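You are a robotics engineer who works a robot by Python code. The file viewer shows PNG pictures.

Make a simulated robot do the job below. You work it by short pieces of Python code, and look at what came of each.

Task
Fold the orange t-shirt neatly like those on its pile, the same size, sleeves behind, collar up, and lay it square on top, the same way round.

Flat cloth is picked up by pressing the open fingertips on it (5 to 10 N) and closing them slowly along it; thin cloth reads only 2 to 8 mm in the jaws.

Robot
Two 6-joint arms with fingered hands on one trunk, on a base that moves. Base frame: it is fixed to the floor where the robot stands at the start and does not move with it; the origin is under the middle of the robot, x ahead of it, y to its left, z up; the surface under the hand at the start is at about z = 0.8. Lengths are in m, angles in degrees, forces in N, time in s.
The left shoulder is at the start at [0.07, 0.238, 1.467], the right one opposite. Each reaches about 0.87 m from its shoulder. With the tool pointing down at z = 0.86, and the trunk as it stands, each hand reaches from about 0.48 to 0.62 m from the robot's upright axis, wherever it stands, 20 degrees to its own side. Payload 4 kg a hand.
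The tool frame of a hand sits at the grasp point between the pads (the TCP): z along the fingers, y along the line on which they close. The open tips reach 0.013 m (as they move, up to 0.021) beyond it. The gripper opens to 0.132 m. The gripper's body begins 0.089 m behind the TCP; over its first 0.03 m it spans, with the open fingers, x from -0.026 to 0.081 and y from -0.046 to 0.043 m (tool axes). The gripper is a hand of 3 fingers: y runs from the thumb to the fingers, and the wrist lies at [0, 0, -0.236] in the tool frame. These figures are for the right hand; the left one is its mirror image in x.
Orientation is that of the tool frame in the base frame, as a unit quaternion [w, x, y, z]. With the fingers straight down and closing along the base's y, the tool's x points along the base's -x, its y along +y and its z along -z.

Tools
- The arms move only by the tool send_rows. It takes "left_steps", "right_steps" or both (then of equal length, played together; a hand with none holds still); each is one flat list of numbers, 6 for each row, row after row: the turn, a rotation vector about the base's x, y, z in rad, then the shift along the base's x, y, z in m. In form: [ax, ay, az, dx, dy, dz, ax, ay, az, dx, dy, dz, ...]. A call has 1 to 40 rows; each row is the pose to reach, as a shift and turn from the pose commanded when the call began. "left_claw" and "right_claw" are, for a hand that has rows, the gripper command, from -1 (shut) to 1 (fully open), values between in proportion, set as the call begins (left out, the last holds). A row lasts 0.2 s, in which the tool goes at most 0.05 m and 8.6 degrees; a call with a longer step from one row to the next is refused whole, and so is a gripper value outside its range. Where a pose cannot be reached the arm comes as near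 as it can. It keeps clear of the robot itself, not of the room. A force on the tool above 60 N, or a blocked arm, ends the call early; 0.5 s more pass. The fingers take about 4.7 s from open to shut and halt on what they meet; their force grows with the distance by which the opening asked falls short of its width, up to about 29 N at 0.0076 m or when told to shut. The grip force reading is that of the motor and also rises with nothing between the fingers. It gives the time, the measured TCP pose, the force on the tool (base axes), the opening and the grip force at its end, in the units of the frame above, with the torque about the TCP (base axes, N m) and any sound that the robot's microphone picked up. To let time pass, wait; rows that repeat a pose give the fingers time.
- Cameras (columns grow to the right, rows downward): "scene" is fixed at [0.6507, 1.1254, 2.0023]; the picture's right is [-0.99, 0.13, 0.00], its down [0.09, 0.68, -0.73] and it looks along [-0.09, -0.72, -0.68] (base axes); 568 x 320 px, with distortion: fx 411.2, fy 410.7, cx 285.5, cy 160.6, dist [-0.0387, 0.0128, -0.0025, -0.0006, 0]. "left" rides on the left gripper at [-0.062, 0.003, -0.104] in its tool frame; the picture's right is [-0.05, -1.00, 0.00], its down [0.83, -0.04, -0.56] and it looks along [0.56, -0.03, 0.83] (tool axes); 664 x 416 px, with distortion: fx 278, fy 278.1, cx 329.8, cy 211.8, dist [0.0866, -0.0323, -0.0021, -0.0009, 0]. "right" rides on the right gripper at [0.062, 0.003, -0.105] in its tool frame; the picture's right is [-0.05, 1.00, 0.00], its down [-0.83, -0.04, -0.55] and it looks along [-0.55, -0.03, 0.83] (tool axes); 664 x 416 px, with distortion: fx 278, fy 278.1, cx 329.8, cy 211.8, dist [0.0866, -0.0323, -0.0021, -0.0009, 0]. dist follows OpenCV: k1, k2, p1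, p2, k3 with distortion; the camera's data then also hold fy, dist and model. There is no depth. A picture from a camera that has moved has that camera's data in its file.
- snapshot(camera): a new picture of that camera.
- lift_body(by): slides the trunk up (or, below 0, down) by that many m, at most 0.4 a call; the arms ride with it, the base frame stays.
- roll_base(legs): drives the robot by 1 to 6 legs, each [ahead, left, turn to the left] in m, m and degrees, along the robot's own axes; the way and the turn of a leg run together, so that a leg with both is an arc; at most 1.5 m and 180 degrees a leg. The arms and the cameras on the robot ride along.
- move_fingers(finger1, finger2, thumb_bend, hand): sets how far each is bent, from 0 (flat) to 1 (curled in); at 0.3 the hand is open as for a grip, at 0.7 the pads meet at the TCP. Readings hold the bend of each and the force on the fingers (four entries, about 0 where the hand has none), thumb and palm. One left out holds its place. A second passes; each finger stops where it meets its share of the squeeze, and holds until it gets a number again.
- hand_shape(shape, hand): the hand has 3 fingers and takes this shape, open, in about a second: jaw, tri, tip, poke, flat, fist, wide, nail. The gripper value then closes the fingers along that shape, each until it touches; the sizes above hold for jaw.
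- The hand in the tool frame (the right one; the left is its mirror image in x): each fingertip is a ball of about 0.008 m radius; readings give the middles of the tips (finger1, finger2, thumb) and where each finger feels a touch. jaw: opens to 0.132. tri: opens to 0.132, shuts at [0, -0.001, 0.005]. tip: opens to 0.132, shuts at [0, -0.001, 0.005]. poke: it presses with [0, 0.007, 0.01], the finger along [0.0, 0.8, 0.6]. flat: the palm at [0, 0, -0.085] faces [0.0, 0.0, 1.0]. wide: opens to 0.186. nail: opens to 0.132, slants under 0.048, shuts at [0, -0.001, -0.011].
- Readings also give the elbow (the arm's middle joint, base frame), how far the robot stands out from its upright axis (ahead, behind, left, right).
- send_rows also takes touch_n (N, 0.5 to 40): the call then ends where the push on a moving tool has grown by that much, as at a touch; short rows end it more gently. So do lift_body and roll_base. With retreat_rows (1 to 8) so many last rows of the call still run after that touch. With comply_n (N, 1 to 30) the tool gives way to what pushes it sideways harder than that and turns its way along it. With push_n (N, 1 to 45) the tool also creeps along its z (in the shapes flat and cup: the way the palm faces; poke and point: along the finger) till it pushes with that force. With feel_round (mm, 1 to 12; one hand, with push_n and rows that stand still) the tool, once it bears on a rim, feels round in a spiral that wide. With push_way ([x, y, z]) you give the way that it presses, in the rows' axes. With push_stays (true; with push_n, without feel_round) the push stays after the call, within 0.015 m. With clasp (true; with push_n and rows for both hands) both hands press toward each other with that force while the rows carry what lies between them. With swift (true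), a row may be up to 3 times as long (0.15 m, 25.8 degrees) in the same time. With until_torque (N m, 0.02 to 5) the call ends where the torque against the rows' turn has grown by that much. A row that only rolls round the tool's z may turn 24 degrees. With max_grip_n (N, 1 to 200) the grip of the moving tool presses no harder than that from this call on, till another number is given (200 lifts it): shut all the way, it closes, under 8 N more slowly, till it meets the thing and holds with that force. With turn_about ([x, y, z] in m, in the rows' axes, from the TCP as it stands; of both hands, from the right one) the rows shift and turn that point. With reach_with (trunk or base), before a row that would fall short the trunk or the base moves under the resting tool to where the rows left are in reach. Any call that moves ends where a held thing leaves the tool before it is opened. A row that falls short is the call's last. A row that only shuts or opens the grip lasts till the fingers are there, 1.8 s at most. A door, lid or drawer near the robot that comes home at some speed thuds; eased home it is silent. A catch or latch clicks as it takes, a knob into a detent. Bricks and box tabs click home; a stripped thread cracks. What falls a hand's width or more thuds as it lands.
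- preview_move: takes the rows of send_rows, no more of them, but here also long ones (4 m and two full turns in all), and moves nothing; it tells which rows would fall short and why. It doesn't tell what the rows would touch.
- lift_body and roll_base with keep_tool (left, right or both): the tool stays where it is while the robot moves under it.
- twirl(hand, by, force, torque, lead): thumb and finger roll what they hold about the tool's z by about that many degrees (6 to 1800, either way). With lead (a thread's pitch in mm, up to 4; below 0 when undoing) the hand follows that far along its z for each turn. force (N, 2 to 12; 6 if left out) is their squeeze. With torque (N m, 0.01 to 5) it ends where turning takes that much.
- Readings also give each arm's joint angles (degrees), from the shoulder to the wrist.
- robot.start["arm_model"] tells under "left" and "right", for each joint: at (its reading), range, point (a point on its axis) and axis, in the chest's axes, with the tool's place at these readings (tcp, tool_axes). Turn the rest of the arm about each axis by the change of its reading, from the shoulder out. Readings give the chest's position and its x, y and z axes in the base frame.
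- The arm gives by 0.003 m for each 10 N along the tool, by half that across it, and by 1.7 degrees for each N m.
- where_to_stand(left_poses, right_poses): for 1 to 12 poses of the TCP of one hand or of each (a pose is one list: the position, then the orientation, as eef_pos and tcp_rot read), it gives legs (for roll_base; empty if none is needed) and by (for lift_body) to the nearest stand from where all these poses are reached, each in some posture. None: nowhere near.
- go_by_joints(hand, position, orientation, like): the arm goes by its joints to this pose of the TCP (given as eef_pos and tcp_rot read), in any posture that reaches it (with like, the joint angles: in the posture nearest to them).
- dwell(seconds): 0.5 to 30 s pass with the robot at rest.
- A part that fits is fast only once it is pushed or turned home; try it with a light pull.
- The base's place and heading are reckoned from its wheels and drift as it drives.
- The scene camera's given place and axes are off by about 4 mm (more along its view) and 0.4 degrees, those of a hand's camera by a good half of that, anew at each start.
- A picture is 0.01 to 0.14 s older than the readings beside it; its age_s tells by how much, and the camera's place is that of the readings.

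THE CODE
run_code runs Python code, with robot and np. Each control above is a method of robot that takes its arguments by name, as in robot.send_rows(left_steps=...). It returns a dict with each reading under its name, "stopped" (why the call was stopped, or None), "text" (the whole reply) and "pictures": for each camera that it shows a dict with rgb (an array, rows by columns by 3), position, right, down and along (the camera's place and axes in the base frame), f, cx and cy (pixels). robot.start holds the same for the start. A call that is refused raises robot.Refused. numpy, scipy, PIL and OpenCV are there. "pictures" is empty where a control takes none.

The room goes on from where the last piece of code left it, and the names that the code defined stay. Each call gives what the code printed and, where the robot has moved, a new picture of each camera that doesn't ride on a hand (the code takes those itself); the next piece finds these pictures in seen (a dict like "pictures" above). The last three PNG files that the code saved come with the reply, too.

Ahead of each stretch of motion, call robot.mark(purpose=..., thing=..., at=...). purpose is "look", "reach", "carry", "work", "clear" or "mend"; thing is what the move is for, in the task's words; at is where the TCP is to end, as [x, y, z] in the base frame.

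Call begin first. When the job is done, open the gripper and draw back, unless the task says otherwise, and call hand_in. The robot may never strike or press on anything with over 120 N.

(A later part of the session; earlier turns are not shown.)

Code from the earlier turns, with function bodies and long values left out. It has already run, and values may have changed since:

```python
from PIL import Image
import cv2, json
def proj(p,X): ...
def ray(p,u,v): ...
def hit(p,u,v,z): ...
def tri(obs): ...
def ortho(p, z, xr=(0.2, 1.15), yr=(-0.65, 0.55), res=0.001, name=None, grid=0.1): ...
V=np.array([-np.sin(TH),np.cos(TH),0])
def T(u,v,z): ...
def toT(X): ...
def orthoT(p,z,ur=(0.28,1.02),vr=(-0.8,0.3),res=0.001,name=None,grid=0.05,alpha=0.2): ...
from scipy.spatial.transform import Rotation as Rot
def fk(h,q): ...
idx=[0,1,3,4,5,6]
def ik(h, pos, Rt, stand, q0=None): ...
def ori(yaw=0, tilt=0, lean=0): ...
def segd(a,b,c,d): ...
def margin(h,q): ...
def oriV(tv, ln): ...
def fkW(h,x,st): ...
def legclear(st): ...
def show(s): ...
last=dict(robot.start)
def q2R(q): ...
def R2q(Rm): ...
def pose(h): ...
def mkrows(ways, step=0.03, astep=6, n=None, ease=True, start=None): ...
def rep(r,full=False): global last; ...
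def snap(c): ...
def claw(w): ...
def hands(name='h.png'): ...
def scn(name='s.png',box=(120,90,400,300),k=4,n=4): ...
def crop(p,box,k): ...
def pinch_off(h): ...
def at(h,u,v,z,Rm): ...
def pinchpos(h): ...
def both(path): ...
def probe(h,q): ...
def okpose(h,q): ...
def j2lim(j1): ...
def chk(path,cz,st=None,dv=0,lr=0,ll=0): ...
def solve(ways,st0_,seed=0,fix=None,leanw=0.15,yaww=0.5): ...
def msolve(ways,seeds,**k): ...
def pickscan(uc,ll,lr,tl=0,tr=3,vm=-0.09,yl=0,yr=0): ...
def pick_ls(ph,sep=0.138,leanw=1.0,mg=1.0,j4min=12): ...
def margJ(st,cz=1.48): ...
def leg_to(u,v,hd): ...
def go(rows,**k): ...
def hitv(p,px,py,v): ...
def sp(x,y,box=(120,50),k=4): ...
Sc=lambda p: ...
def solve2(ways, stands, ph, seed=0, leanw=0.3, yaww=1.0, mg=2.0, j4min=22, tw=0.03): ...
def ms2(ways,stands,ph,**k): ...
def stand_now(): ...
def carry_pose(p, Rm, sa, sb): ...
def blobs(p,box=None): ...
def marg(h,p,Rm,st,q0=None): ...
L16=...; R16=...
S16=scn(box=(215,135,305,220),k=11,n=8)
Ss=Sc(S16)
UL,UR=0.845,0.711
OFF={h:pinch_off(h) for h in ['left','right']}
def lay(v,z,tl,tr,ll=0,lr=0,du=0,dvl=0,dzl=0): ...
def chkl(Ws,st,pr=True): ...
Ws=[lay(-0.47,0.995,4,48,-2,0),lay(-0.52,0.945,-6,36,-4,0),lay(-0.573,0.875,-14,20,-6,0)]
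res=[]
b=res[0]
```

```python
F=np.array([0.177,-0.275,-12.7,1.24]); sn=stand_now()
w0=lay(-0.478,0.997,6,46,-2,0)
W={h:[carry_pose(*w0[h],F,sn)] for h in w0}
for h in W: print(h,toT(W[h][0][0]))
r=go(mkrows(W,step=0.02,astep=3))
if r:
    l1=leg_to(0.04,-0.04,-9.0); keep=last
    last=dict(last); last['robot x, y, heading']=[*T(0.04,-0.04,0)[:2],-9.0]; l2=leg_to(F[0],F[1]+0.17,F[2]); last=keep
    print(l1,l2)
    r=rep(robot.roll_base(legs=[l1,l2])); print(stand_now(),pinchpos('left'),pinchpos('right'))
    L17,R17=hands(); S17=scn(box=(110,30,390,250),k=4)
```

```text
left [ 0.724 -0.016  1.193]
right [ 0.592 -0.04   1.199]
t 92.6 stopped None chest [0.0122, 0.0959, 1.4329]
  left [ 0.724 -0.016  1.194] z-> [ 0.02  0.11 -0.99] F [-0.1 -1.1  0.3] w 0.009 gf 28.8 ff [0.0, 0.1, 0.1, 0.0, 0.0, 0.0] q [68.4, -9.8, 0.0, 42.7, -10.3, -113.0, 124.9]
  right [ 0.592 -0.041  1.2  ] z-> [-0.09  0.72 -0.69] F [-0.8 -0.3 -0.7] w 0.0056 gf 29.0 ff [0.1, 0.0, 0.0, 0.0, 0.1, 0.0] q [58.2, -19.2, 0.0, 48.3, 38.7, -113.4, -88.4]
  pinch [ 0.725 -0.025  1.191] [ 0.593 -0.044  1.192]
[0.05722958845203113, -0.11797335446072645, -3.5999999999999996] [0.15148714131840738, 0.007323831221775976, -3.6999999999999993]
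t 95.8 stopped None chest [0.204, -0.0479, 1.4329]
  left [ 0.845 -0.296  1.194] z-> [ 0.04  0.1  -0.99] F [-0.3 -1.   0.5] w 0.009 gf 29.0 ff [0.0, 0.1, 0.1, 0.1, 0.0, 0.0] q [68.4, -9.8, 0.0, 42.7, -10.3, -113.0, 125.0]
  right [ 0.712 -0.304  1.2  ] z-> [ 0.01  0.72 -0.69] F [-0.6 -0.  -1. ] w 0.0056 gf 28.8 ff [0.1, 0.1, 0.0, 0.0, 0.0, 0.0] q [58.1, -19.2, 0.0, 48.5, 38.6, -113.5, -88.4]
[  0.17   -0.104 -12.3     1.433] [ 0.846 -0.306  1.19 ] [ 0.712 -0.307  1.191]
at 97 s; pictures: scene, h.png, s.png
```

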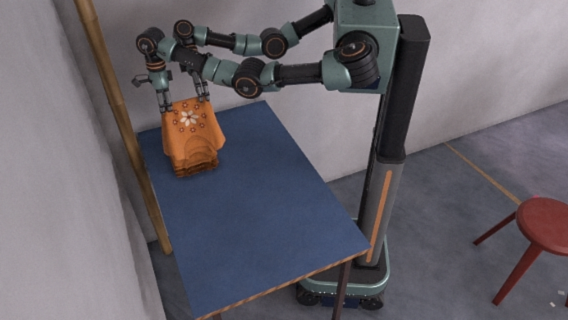

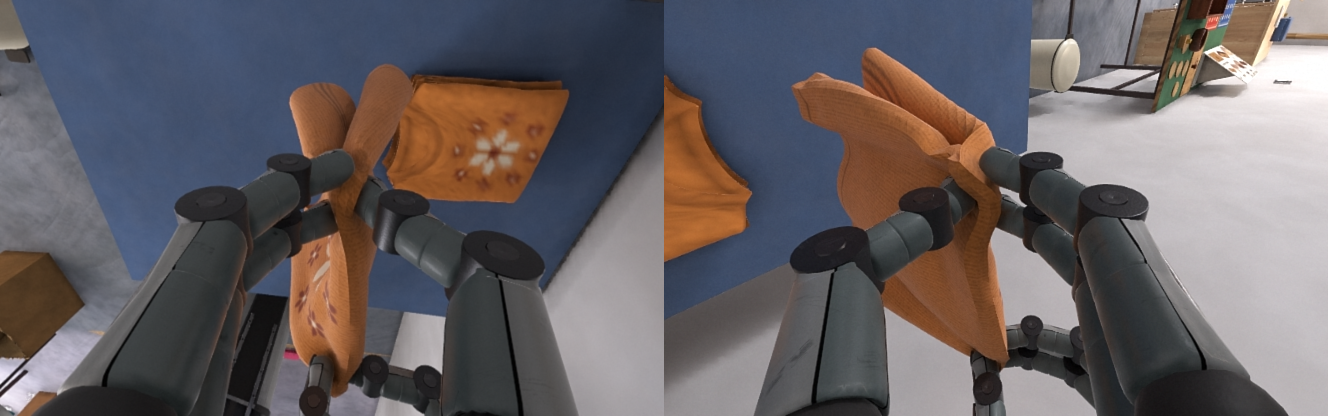

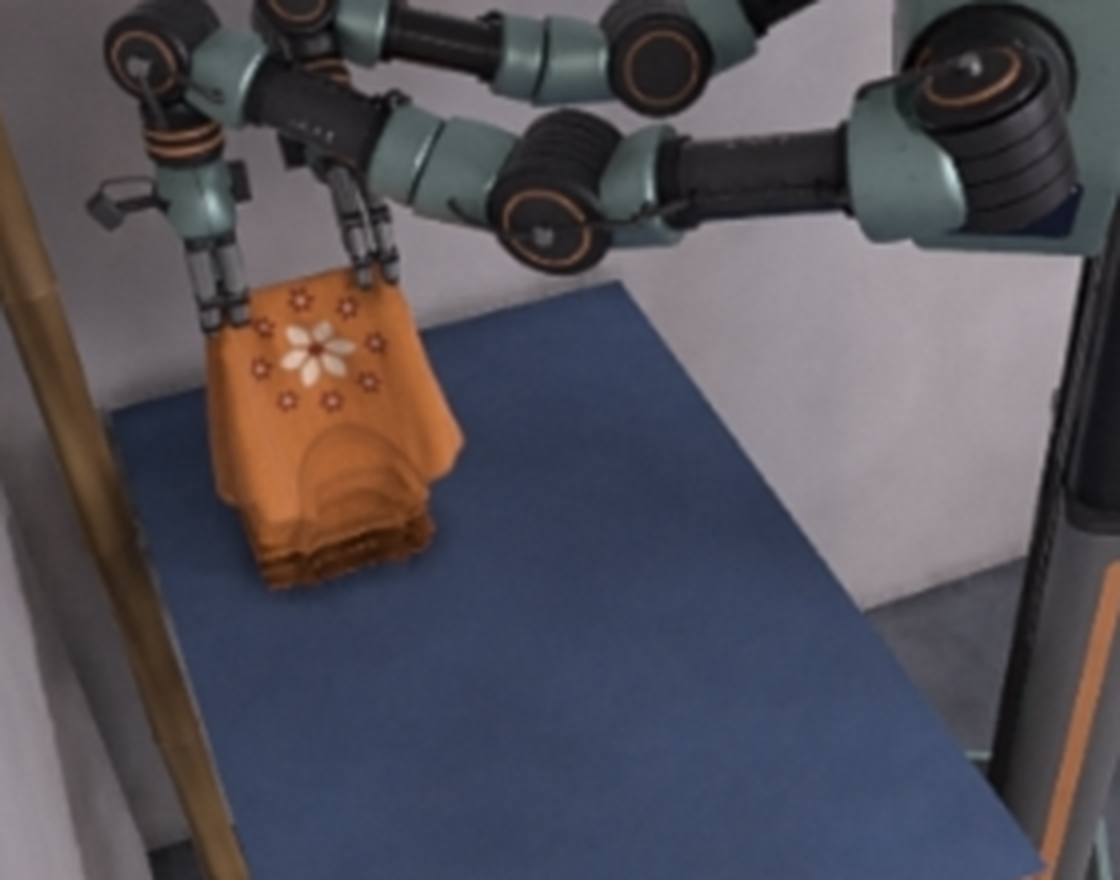

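```python
a=orthoT(L17,0.843,ur=(0.64,0.92),vr=(-0.64,-0.30),res=0.0005,grid=0.02,alpha=0.12)
print('pile flower',toT(hit(L17,493,153,0.843)),'near collar tip',toT(hit(L17,385,166,0.84)))
if toT(hit(L17,385,166,0.82))[1]<-0.35:
    rep(robot.lift_body(by=-0.178)); print(pinchpos('left'),pinchpos('right'))
L18,R18=hands(); S18=scn(box=(130,70,290,210),k=6)
b=orthoT(L18,0.843,ur=(0.64,0.92),vr=(-0.64,-0.30),res=0.0005,grid=0.02,alpha=0.12)
Image.fromarray(np.hstack([a,b])).save('o1.png')
```

```text
pile flower [ 0.757 -0.523  0.843] near collar tip [ 0.721 -0.361  0.84 ]
t 101.4 stopped None chest [0.2015, -0.0475, 1.2554]
  left [ 0.844 -0.295  1.017] z-> [ 0.04  0.1  -0.99] F [-0.5 -1.   0.5] w 0.009 gf 29.0 ff [0.0, 0.1, 0.1, 0.0, 0.0, 0.0] q [68.5, -9.8, 0.0, 42.6, -10.3, -112.9, 125.0]
  right [ 0.71  -0.303  1.023] z-> [ 0.01  0.72 -0.69] F [-0.7 -0.2 -0.9] w 0.0056 gf 28.6 ff [0.0, 0.0, 0.0, 0.0, 0.1, 0.0] q [58.2, -19.1, 0.0, 48.1, 38.7, -113.4, -88.6]
[ 0.844 -0.305  1.013] [ 0.71  -0.306  1.014]
at 102 s; pictures: scene, h.png, s.png, o1.png
```

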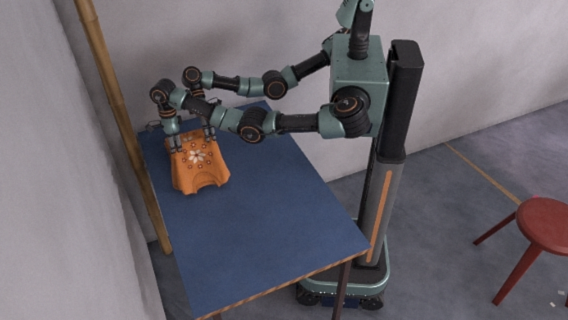

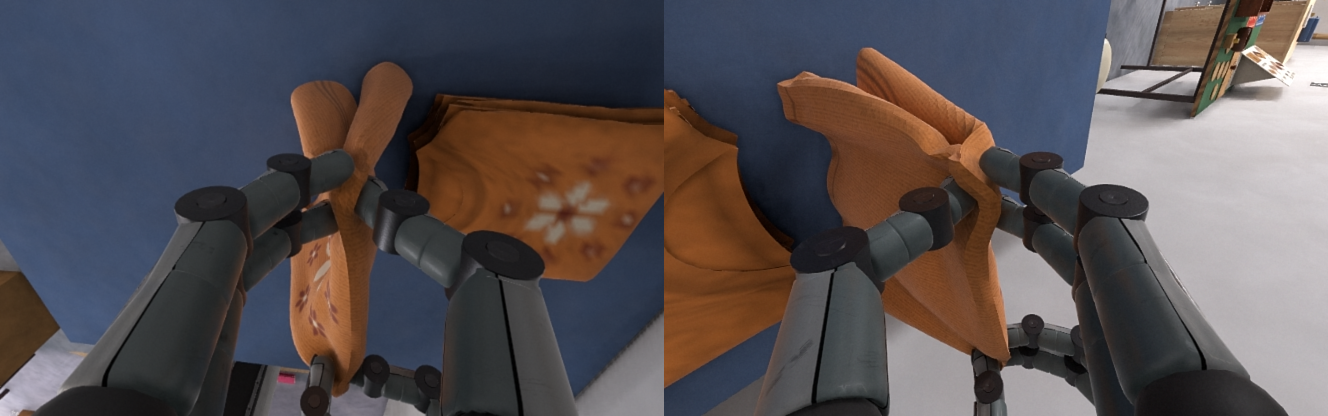

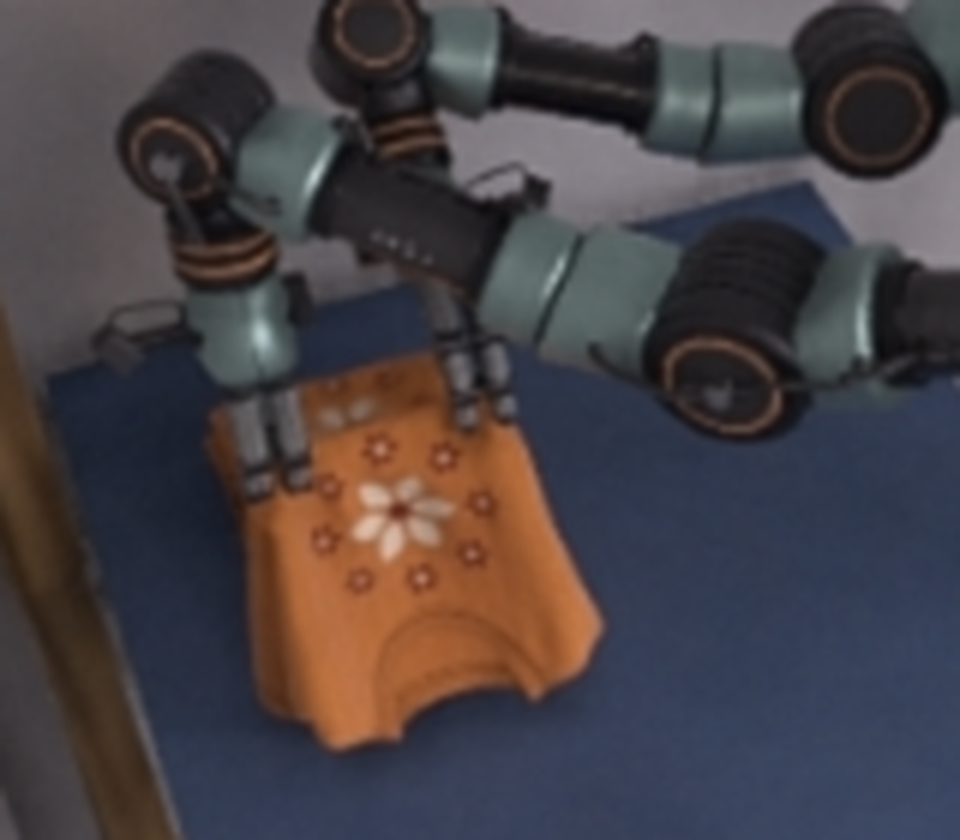

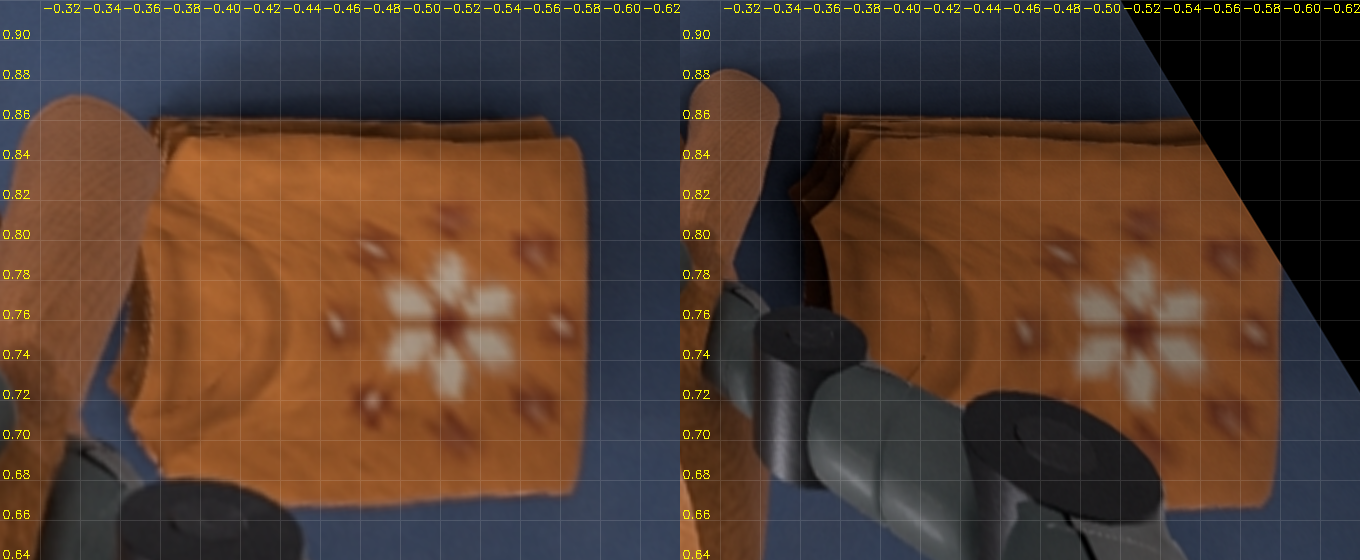

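```python
Image.fromarray(np.hstack([crop(L18,(390,70,664,300),3),crop(R18,(0,70,200,300),3)])).save('h.png')
Image.fromarray(np.hstack([crop(L17,(370,60,590,220),4),crop(R17,(0,70,120,230),4)])).save('p.png')
def ncc_h(pa,pb,ur,vr,zs):
    out=[]
    for z in zs:
        A=orthoT(pa,z,ur,vr,0.001,grid=0)[...,1].astype(np.float32); B=orthoT(pb,z,ur,vr,0.001,grid=0)[...,1].astype(np.float32)
        A-=cv2.GaussianBlur(A,(0,0),8); B-=cv2.GaussianBlur(B,(0,0),8); out.append((A*B).sum()/np.sqrt((A*A).sum()*(B*B).sum()))
    return np.array(out)
zs=np.arange(0.835,0.87,0.002); c=ncc_h(L17,L18,(0.71,0.81),(-0.57,-0.45),zs); print(zs[c.argmax()],c.max())
print(toT(L17['position']),toT(L18['position']),toT(R18['position']))
```

```text
0.859 0.9141712
[ 0.902 -0.302  1.302] [ 0.902 -0.302  1.123] [ 0.648 -0.376  1.097]
at 102 s; pictures: h.png, p.png
```

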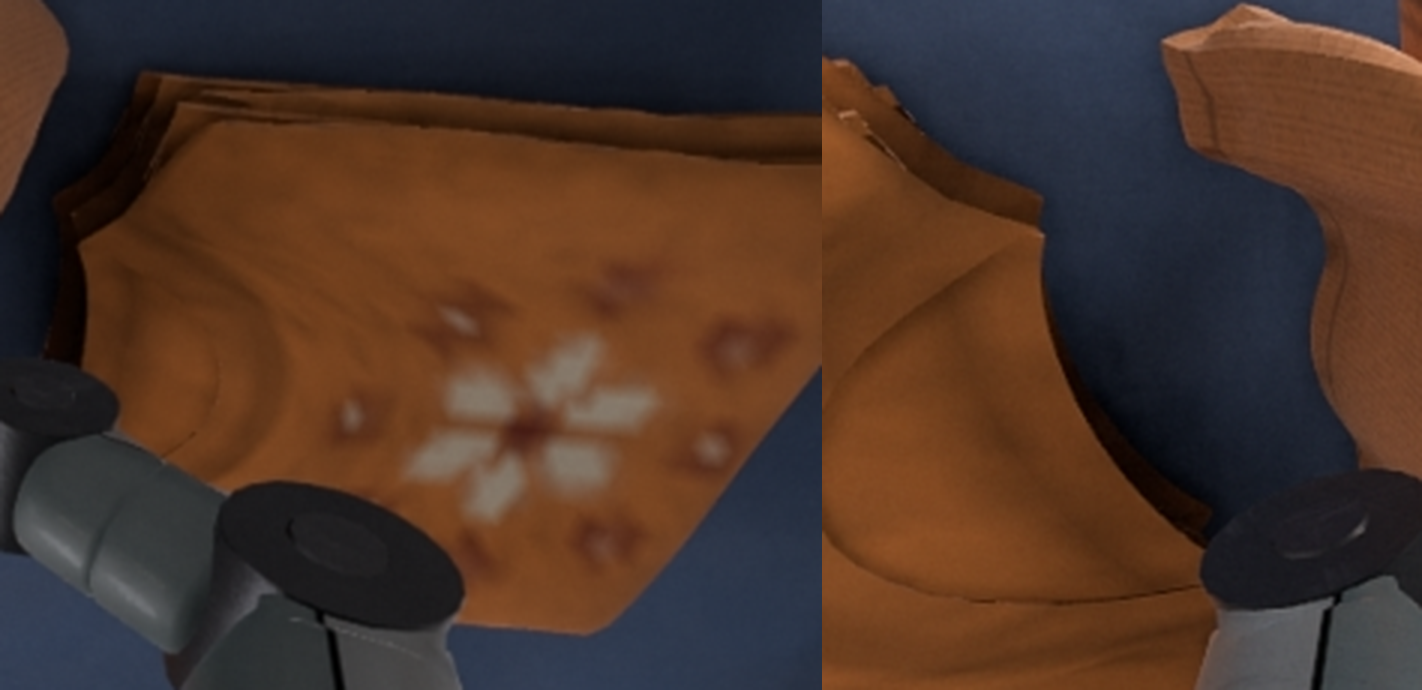

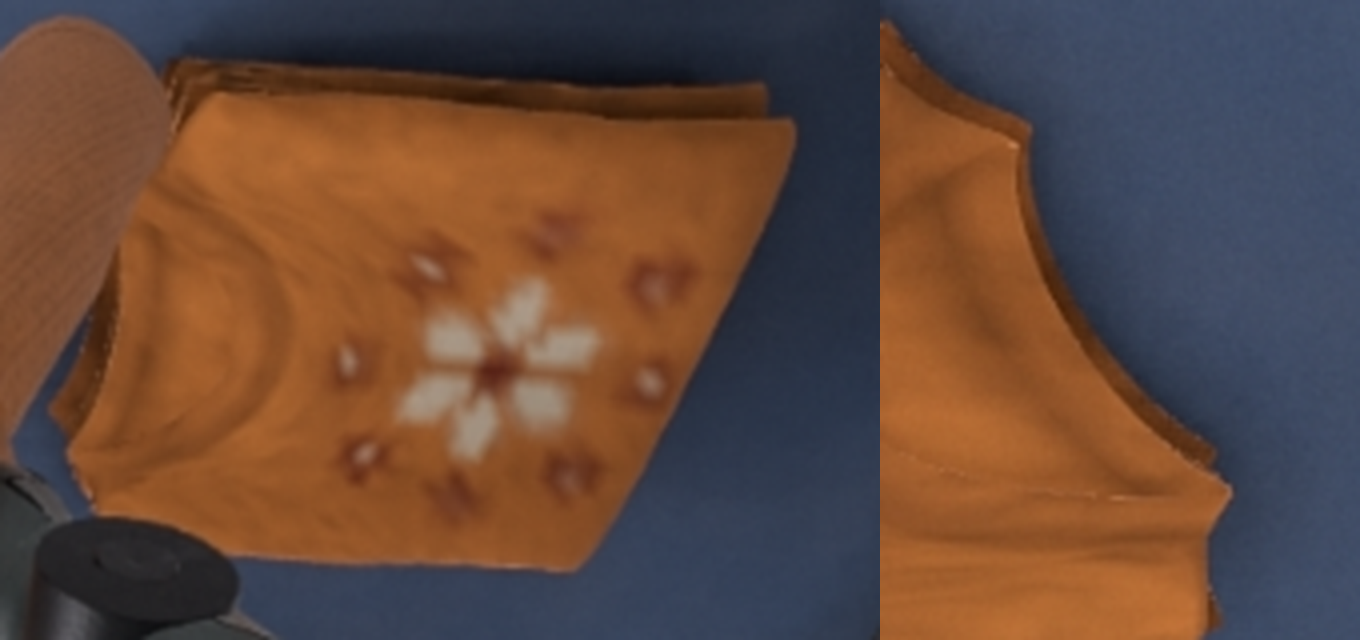

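```python
c3=lambda x,y,ox,oy,k:(ox+(x+.5)/k-.5,oy+(y+.5)/k-.5)
near=[(L17,*c3(68,451,370,60,4)),(R17,*c3(1016-880,146,0,70,4)),(R18,*c3(1044-822,235,0,70,3))]
far=[(L18,*c3(78,243,390,70,3)),(R17,*c3(1232-880,490,0,70,4))]
for n,o in [('near tip',near),('far tip',far)]:
    X,e=tri(o); print(n,toT(X),e)
X,e=tri([(L17,*c3(494,372,370,60,4)),(L18,*c3(528,430,390,70,3))]); print('flower',toT(X),e)
X,e=tri([(L17,*c3(574,570,370,60,4)),(L18,*c3(598,633,390,70,3))]); print('near fold corner',toT(X),e)
for z in (0.845,0.855):
    print(z,[toT(hit(L17,*c3(x,y,370,60,4),z)) for x,y in [(794,122),(574,570),(222,94),(240,556),(494,372)]])
# scene camera, against the hands as they stand
for h in ['left','right']:
    p,Rm=pose(h); print(h,[((proj(Sc(S18),p+Rm@np.array(t))-[130,70]+.5)*6).round(0) for t in last[h+'_fingertips'][:2]])
```

```text
near tip [ 0.712 -0.363  0.848] [array([-0.7,  0.2]), array([-0.3,  0.7]), array([-1.3, -0.1])]
far tip [ 0.812 -0.363  0.847] [array([-0.9,  0.2]), array([-0.7,  0.5])]
flower [ 0.763 -0.516  0.858] [array([ 0.2, -0.2]), array([-0.4,  0.3])]
near fold corner [ 0.684 -0.573  0.862] [array([ 0.3, -0.2]), array([-0.5,  0.2])]
0.845 [array([ 0.851, -0.586,  0.845]), array([ 0.675, -0.584,  0.845]), array([ 0.851, -0.396,  0.845]), array([ 0.668, -0.447,  0.845]), array([ 0.758, -0.522,  0.845])]
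0.855 [array([ 0.852, -0.579,  0.855]), array([ 0.68 , -0.578,  0.855]), array([ 0.852, -0.394,  0.855]), array([ 0.673, -0.444,  0.855]), array([ 0.761, -0.518,  0.855])]
left [array([269., 485.]), array([309., 472.])]
right [array([519., 406.]), array([480., 414.])]
at 102 s; pictures: none, as the robot has not moved
```

```python
sn=stand_now(); c=(pinchpos('left')+pinchpos('right'))/2
lg=leg_to(sn[0]+0.765-c[0],sn[1]-0.466-c[1],sn[2]); print(lg)
r=rep(robot.roll_base(legs=[lg],touch_n=10)); print(stand_now(),pinchpos('left'),pinchpos('right'))
L19,R19=hands(); S19=scn(box=(130,70,290,210),k=6)
orthoT(L19,0.853,ur=(0.62,0.92),vr=(-0.68,-0.30),res=0.0005,grid=0.02,alpha=0.12,name='o1.png');
```

```text
[0.06897293865392502, -0.14533310079632214, 0.0]
t 106.2 stopped None chest [0.2401, -0.2022, 1.2554]
  left [ 0.834 -0.457  1.016] z-> [ 0.04  0.1  -0.99] F [-0.2 -0.2 -0.2] w 0.009 gf 29.6 ff [0.1, 0.0, 0.1, 0.1, 0.1, 0.0] q [68.4, -9.8, 0.0, 42.6, -10.3, -112.9, 125.0]
  right [ 0.7   -0.464  1.022] z-> [ 0.01  0.72 -0.69] F [ 0.6  0.1 -0.2] w 0.0056 gf 28.9 ff [0.0, 0.0, 0.0, 0.0, 0.0, 0.1] q [58.2, -19.1, 0.0, 48.1, 38.7, -113.3, -88.6]
[  0.162  -0.265 -12.7     1.255] [ 0.834 -0.466  1.013] [ 0.7   -0.467  1.014]
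at 106 s; pictures: scene, h.png, s.png, o1.png
```

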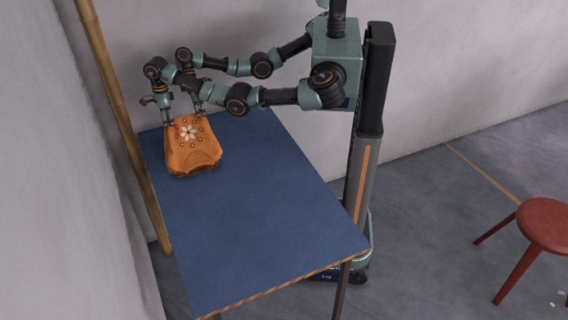

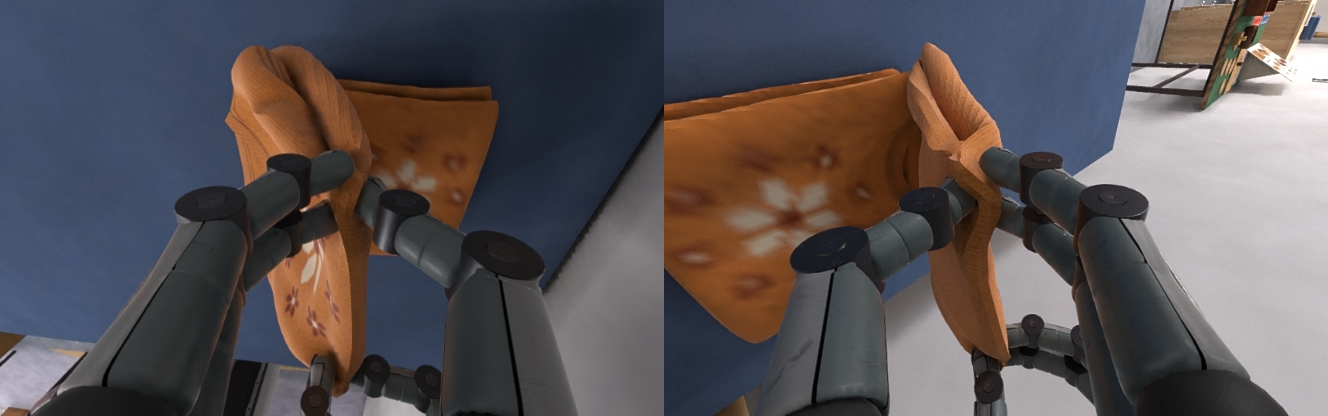

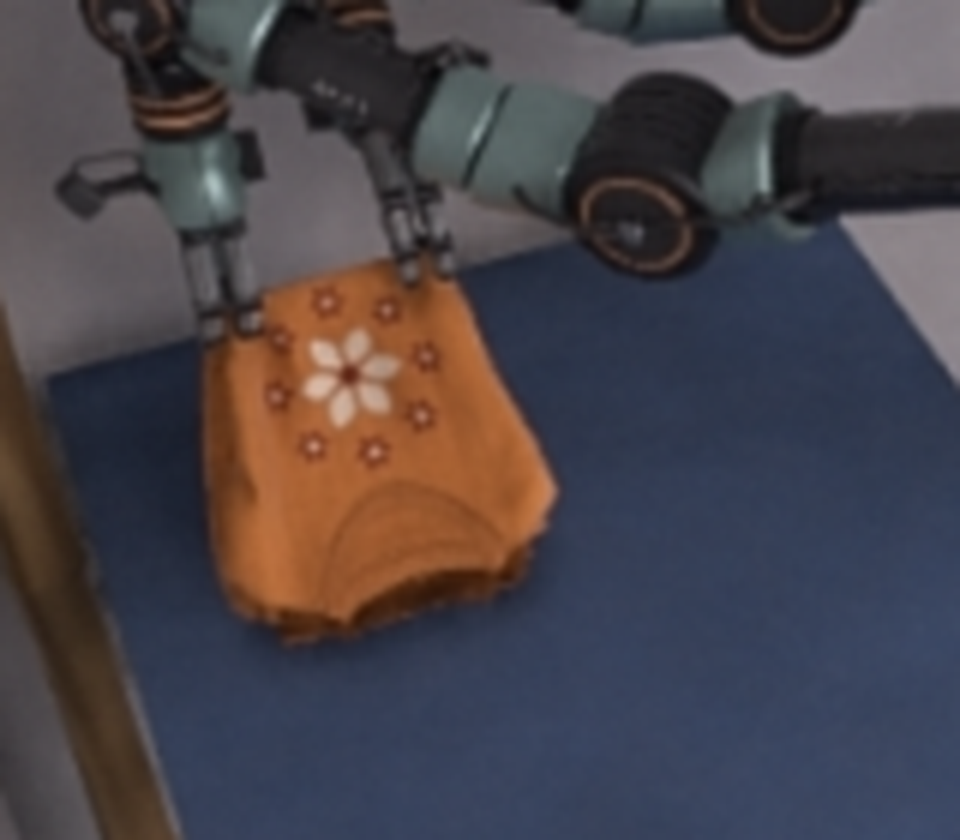

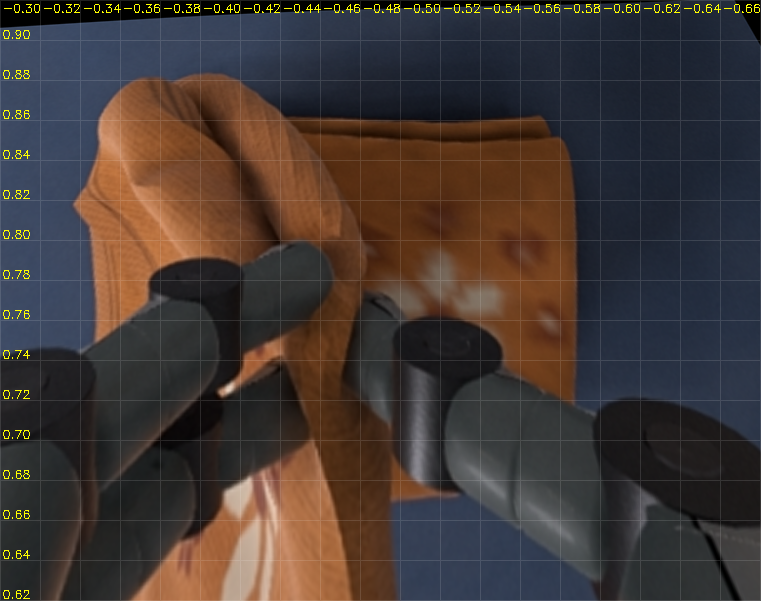

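```python
a=orthoT(R19,0.855,ur=(0.60,0.92),vr=(-0.66,-0.28),res=0.0005,grid=0.02,alpha=0.12)
b=orthoT(Sc(S19),0.855,ur=(0.60,0.92),vr=(-0.66,-0.28),res=0.0005,grid=0.02,alpha=0.12)
Image.fromarray(np.hstack([a,b])).save('o1.png')
Image.fromarray(np.hstack([crop(L19,(210,30,410,230),4),crop(R19,(200,25,360,225),4)])).save('h.png')
S19=scn(box=(155,105,235,185),k=12,n=8)
```

```text
at 106 s; pictures: o1.png, h.png, s.png
```

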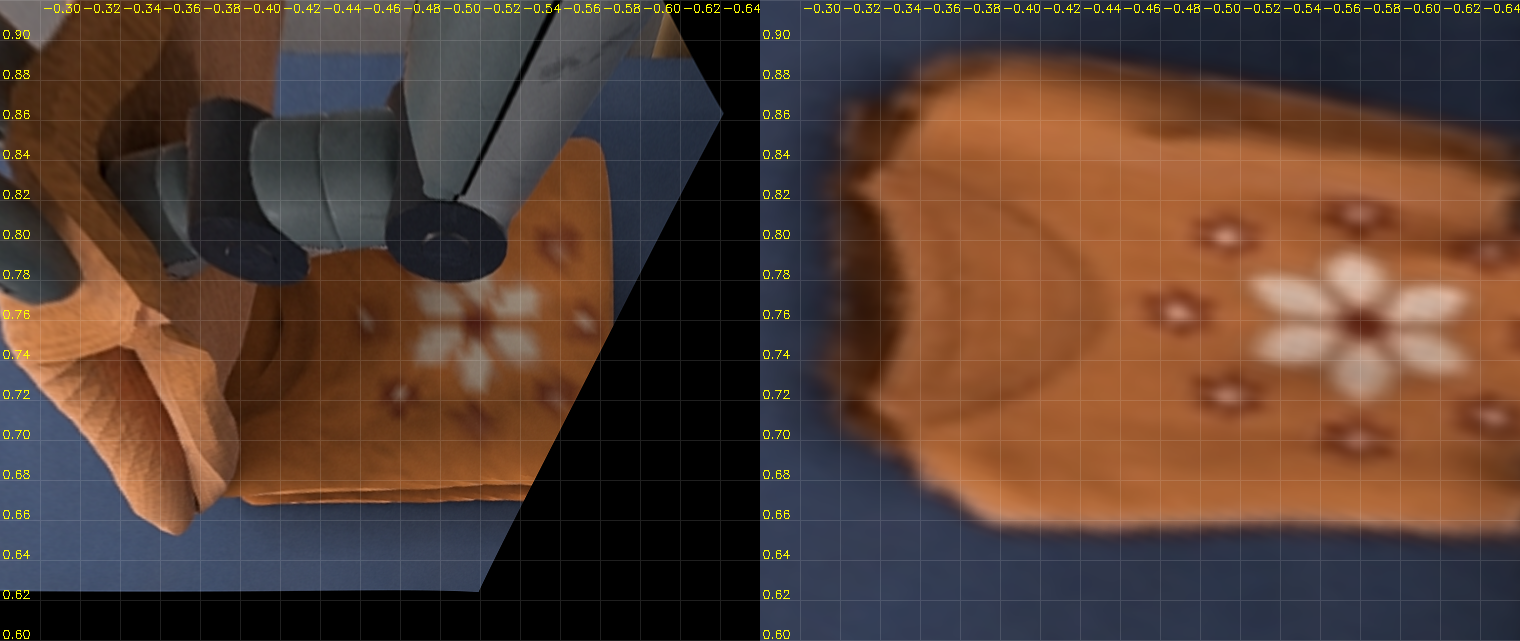

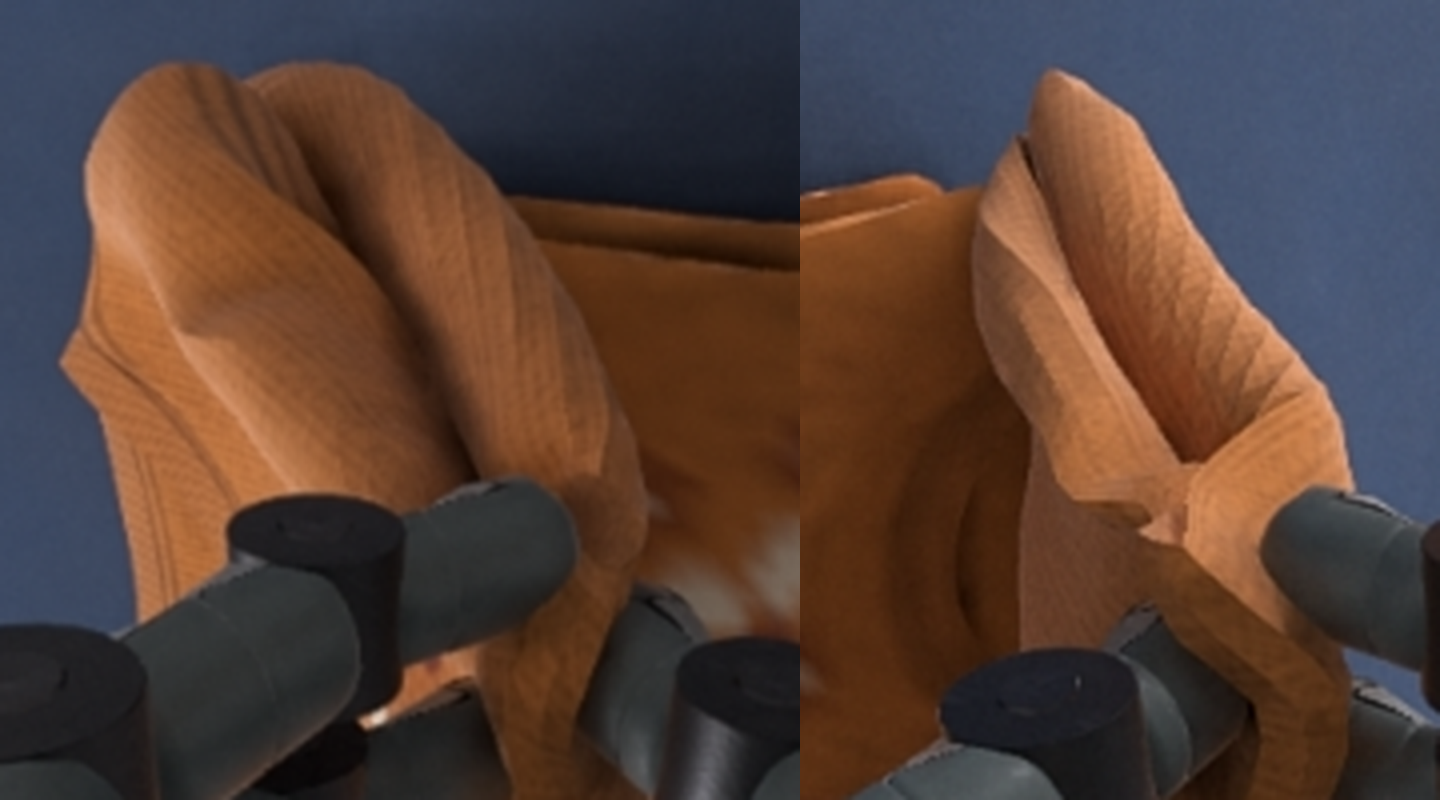

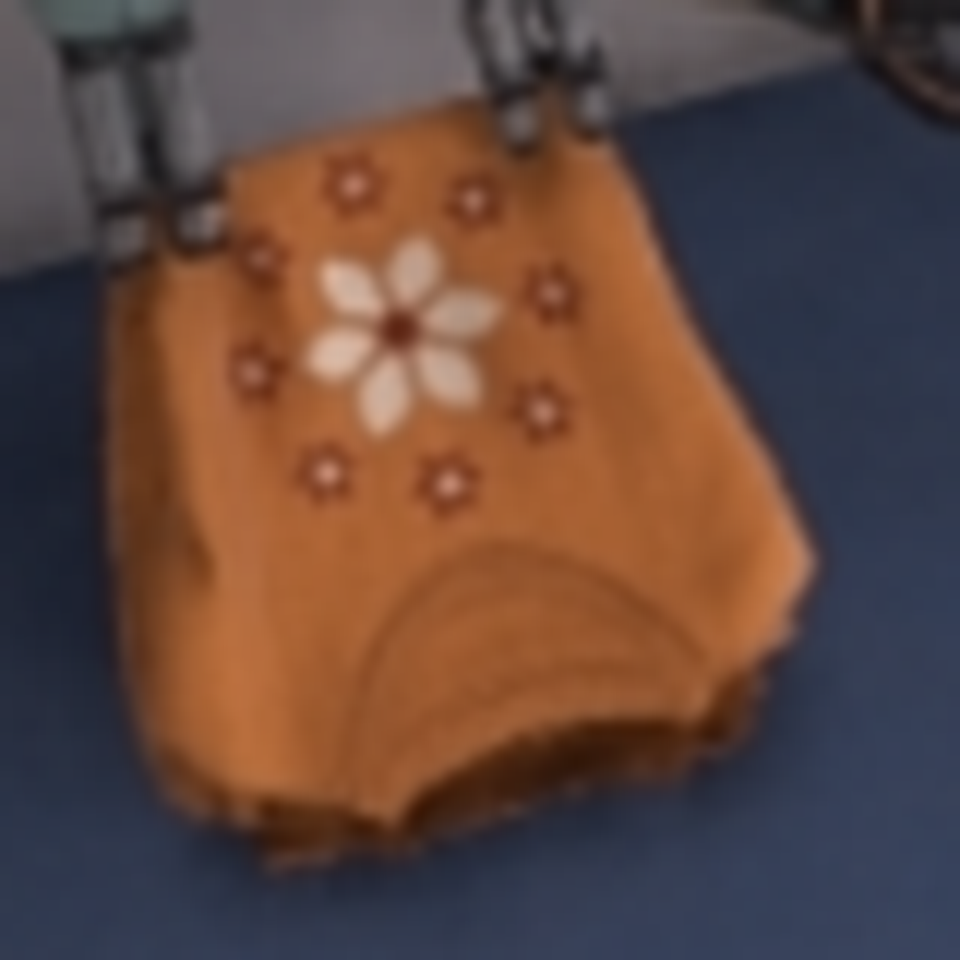

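```python
OFF={h:pinch_off(h) for h in ['left','right']}
UL,UR=0.832,0.698; sn=stand_now(); print(sn, last['left_fingertips'], last['right_fingertips'])
def lay2(v,z,tl,tr,ll,yl,lr,du=0):
    Rl=Rot.from_rotvec(V*np.radians(ll)).as_matrix()@ori(90,tl)@Rot.from_euler('z',-yl,degrees=True).as_matrix()
    Rr=ori(90,tr); Rr=Rot.from_rotvec(Rr[:,1]*np.radians(-lr)).as_matrix()@Rr
    return {'left':at('left',UL+du,v,z,Rl),'right':at('right',UR+du,v,z,Rr)}
for ll in (0,8,15):
  for lr in (0,12,24):
    print(ll,lr,end=''); chkl([lay2(-0.51,0.965,0,42,ll,25,lr)],sn)
print('end'); chkl([lay2(-0.563,0.88,-14,22,-6,25,0),lay2(-0.563,0.88,-14,26,-6,25,15),lay2(-0.563,0.88,-18,26,0,25,20)],sn)
```

```text
[  0.162  -0.265 -12.7     1.255] [[-0.0125, -0.0028, 0.0046], [0.012, -0.0013, 0.0013], [-0.0009, -0.0172, 0.0019]] [[0.0127, 0.0012, 0.0055], [-0.0118, 0.0019, 0.0042], [0.0004, -0.018, 0.0019]]
0 0 left [ 80. -10.  11.  -2. -91. 155.] e0 m12.4 wr -0.501 right [  63.  -15.   32.   35. -106.  -99.] e0 m5.2 wr -0.664
0 12 left [ 80. -10.  11.  -2. -91. 155.] e0 m12.4 wr -0.501 right [  48.  -16.   60.   34. -106.  -93.] e0 m1.6 wr -0.661
0 24 left [ 80. -10.  11.  -2. -91. 155.] e0 m12.4 wr -0.501 right [  37.  -17.   77.   33. -101.  -91.] e0 m-2.2 wr -0.650
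8 0 left [ 80.  -8.  11.   4. -93. 153.] e11 m14.3 wr -0.485 right [  63.  -15.   32.   35. -106.  -99.] e0 m5.2 wr -0.664
8 12 left [ 80.  -8.  11.   4. -93. 153.] e11 m14.3 wr -0.485 right [  48.  -16.   60.   34. -106.  -93.] e0 m1.6 wr -0.661
8 24 left [ 80.  -8.  11.   4. -93. 153.] e11 m14.3 wr -0.485 right [  37.  -17.   77.   33. -101.  -91.] e0 m-2.2 wr -0.650
15 0 left [ 80.  -6.  11.   8. -96. 152.] e21 m15.8 wr -0.471 right [  63.  -15.   32.   35. -106.  -99.] e0 m5.2 wr -0.664
15 12 left [ 80.  -6.  11.   8. -96. 152.] e21 m15.8 wr -0.471 right [  48.  -16.   60.   34. -106.  -93.] e0 m1.6 wr -0.661
15 24 left [ 80.  -6.  11.   8. -96. 152.] e21 m15.8 wr -0.471 right [  37.  -17.   77.   33. -101.  -91.] e0 m-2.2 wr -0.650
end
 left [ 64. -11.  25.   2. -75. 153.] e0 m9.9 wr -0.497 right [  61.  -17.   27.   13.  -95. -104.] e0 m3.6 wr -0.645
 left [ 64. -11.  25.   2. -75. 153.] e0 m9.9 wr -0.497 right [  42.  -16.   60.   18.  -97. -103.] e0 m0.7 wr -0.657
 left [ 71.  -8.  11.  12. -70. 150.] e2 m13.5 wr -0.479 right [  38.  -16.   67.   18.  -95. -103.] e0 m-0.7 wr -0.654
at 106 s; pictures: none, as the robot has not moved
```

```python
Ws=[lay2(-0.482,0.99,3,46,-2,15,6),lay2(-0.505,0.962,-2,44,-3,30,14)]
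chkl(Ws,sn)
r=go(mkrows({h:[w[h] for w in Ws] for h in ['left','right']},step=0.01,astep=4))
if r:
    L20,R20=hands(); S20=scn(box=(155,105,235,185),k=12,n=8)
    a=orthoT(L20,0.865,ur=(0.60,0.92),vr=(-0.62,-0.30),res=0.0007,grid=0.02,alpha=0.12)
    b=orthoT(R20,0.865,ur=(0.60,0.92),vr=(-0.62,-0.30),res=0.0007,grid=0.02,alpha=0.12)
    c=orthoT(Sc(S20),0.865,ur=(0.60,0.92),vr=(-0.62,-0.30),res=0.0007,grid=0.02,alpha=0.12)
    Image.fromarray(np.hstack([a,b,c])).save('o1.png')
```

```text
left [  69.   -9.   36.   -7. -106.  142.] e0 m11.9 wr -0.485 right [  54.  -18.   52.   38. -109.  -90.] e0 m1.4 wr -0.648
 left [  66.  -10.   37.   -4. -100.  158.] e0 m10.9 wr -0.488 right [  45.  -16.   63.   36. -105.  -92.] e0 m1.2 wr -0.661
t 108.7 stopped None chest [0.2399, -0.2026, 1.2554]
  left [ 0.827 -0.497  0.963] z-> [ 0.05 -0.04 -1.  ] F [-1.3 -0.8  0.3] w 0.0088 gf 28.7 ff [0.1, 0.1, 0.0, 0.0, 0.0, 0.0] q [63.4, -11.0, 0.0, 42.7, -5.2, -102.8, 158.1]
  right [ 0.697 -0.502  0.97 ] z-> [ 0.24  0.68 -0.7 ] F [1.  0.2 0.1] w 0.0056 gf 29.4 ff [0.0, 0.0, 0.1, 0.1, 0.0, 0.1] q [43.7, -15.8, 0.0, 66.4, 36.2, -106.9, -91.2]
  pinch [ 0.832 -0.505  0.962] [ 0.697 -0.506  0.962]
at 110 s; pictures: scene, h.png, s.png, o1.png
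```

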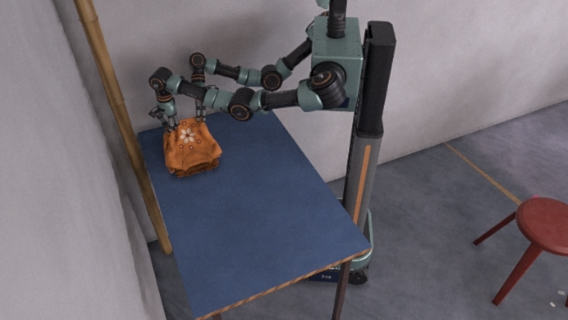

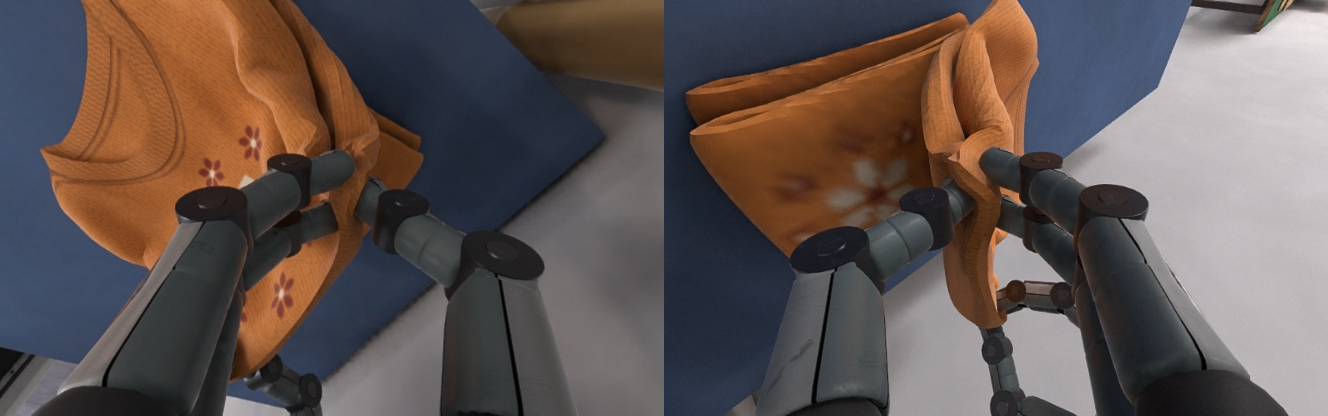

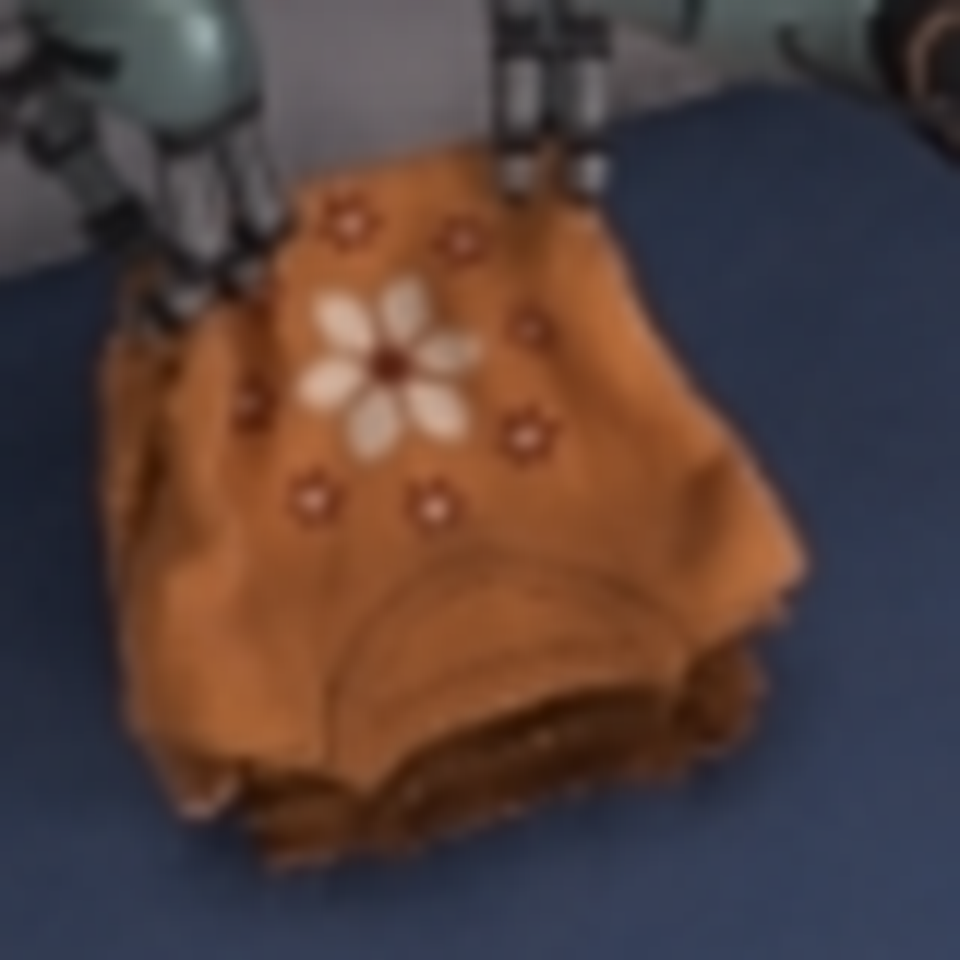

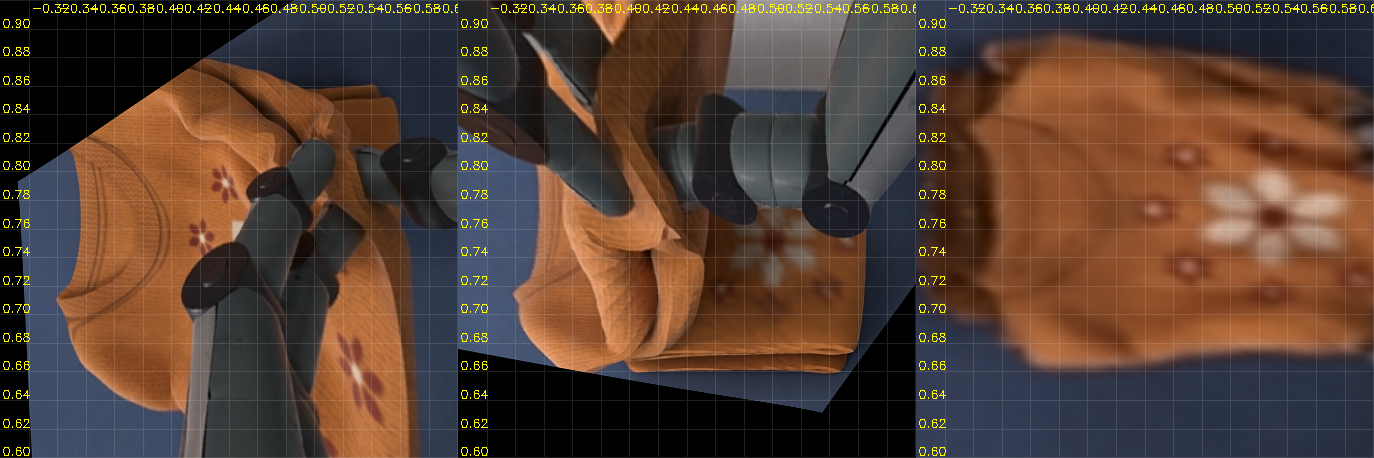

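```python
Ws=[lay2(-0.538,0.922,-8,33,-4,12,6),lay2(-0.560,0.884,-13,22,-5,0,0)]
chkl(Ws,sn)
r=go(mkrows({h:[w[h] for w in Ws] for h in ['left','right']},step=0.01,astep=4))
def look3(z=0.87,vr=(-0.64,-0.30)):
    Lp,Rp=hands(); Sp=scn(box=(150,105,235,185),k=11,n=8)
    Image.fromarray(np.hstack([orthoT(p,z,ur=(0.60,0.92),vr=vr,res=0.0007,grid=0.02,alpha=0.12) for p in (Lp,Rp,Sc(Sp))])).save('o1.png')
    return Lp,Rp,Sp
if r: L21,R21,S21=look3()
```

```text
left [ 66. -10.  29.  -0. -87. 141.] e0 m10.7 wr -0.495 right [  53.  -16.   47.   25. -104. -100.] e0 m3.2 wr -0.661
 left [ 70. -10.  13.   4. -72. 128.] e0 m11.4 wr -0.497 right [  61.  -17.   29.   13.  -97. -104.] e0 m3.2 wr -0.642
t 114.4 stopped None chest [0.2391, -0.2022, 1.2554]
  left [ 0.832 -0.55   0.885] z-> [ 0.09 -0.23 -0.97] F [-1.1  0.5  2.4] w 0.0085 gf 29.1 ff [0.0, 0.0, 0.0, 0.0, 0.0, 0.0] q [61.9, -11.2, 0.0, 30.0, 1.5, -79.6, 128.8]
  right [ 0.698 -0.553  0.89 ] z-> [ 0.01  0.37 -0.93] F [1.3 0.8 1.3] w 0.0054 gf 28.9 ff [0.0, 0.0, 0.1, 0.1, 0.1, 0.0] q [55.5, -17.4, 0.0, 39.5, 11.7, -101.3, -103.4]
  pinch [ 0.832 -0.56   0.885] [ 0.698 -0.56   0.884]
at 115 s; pictures: scene, h.png, s.png, o1.png
```

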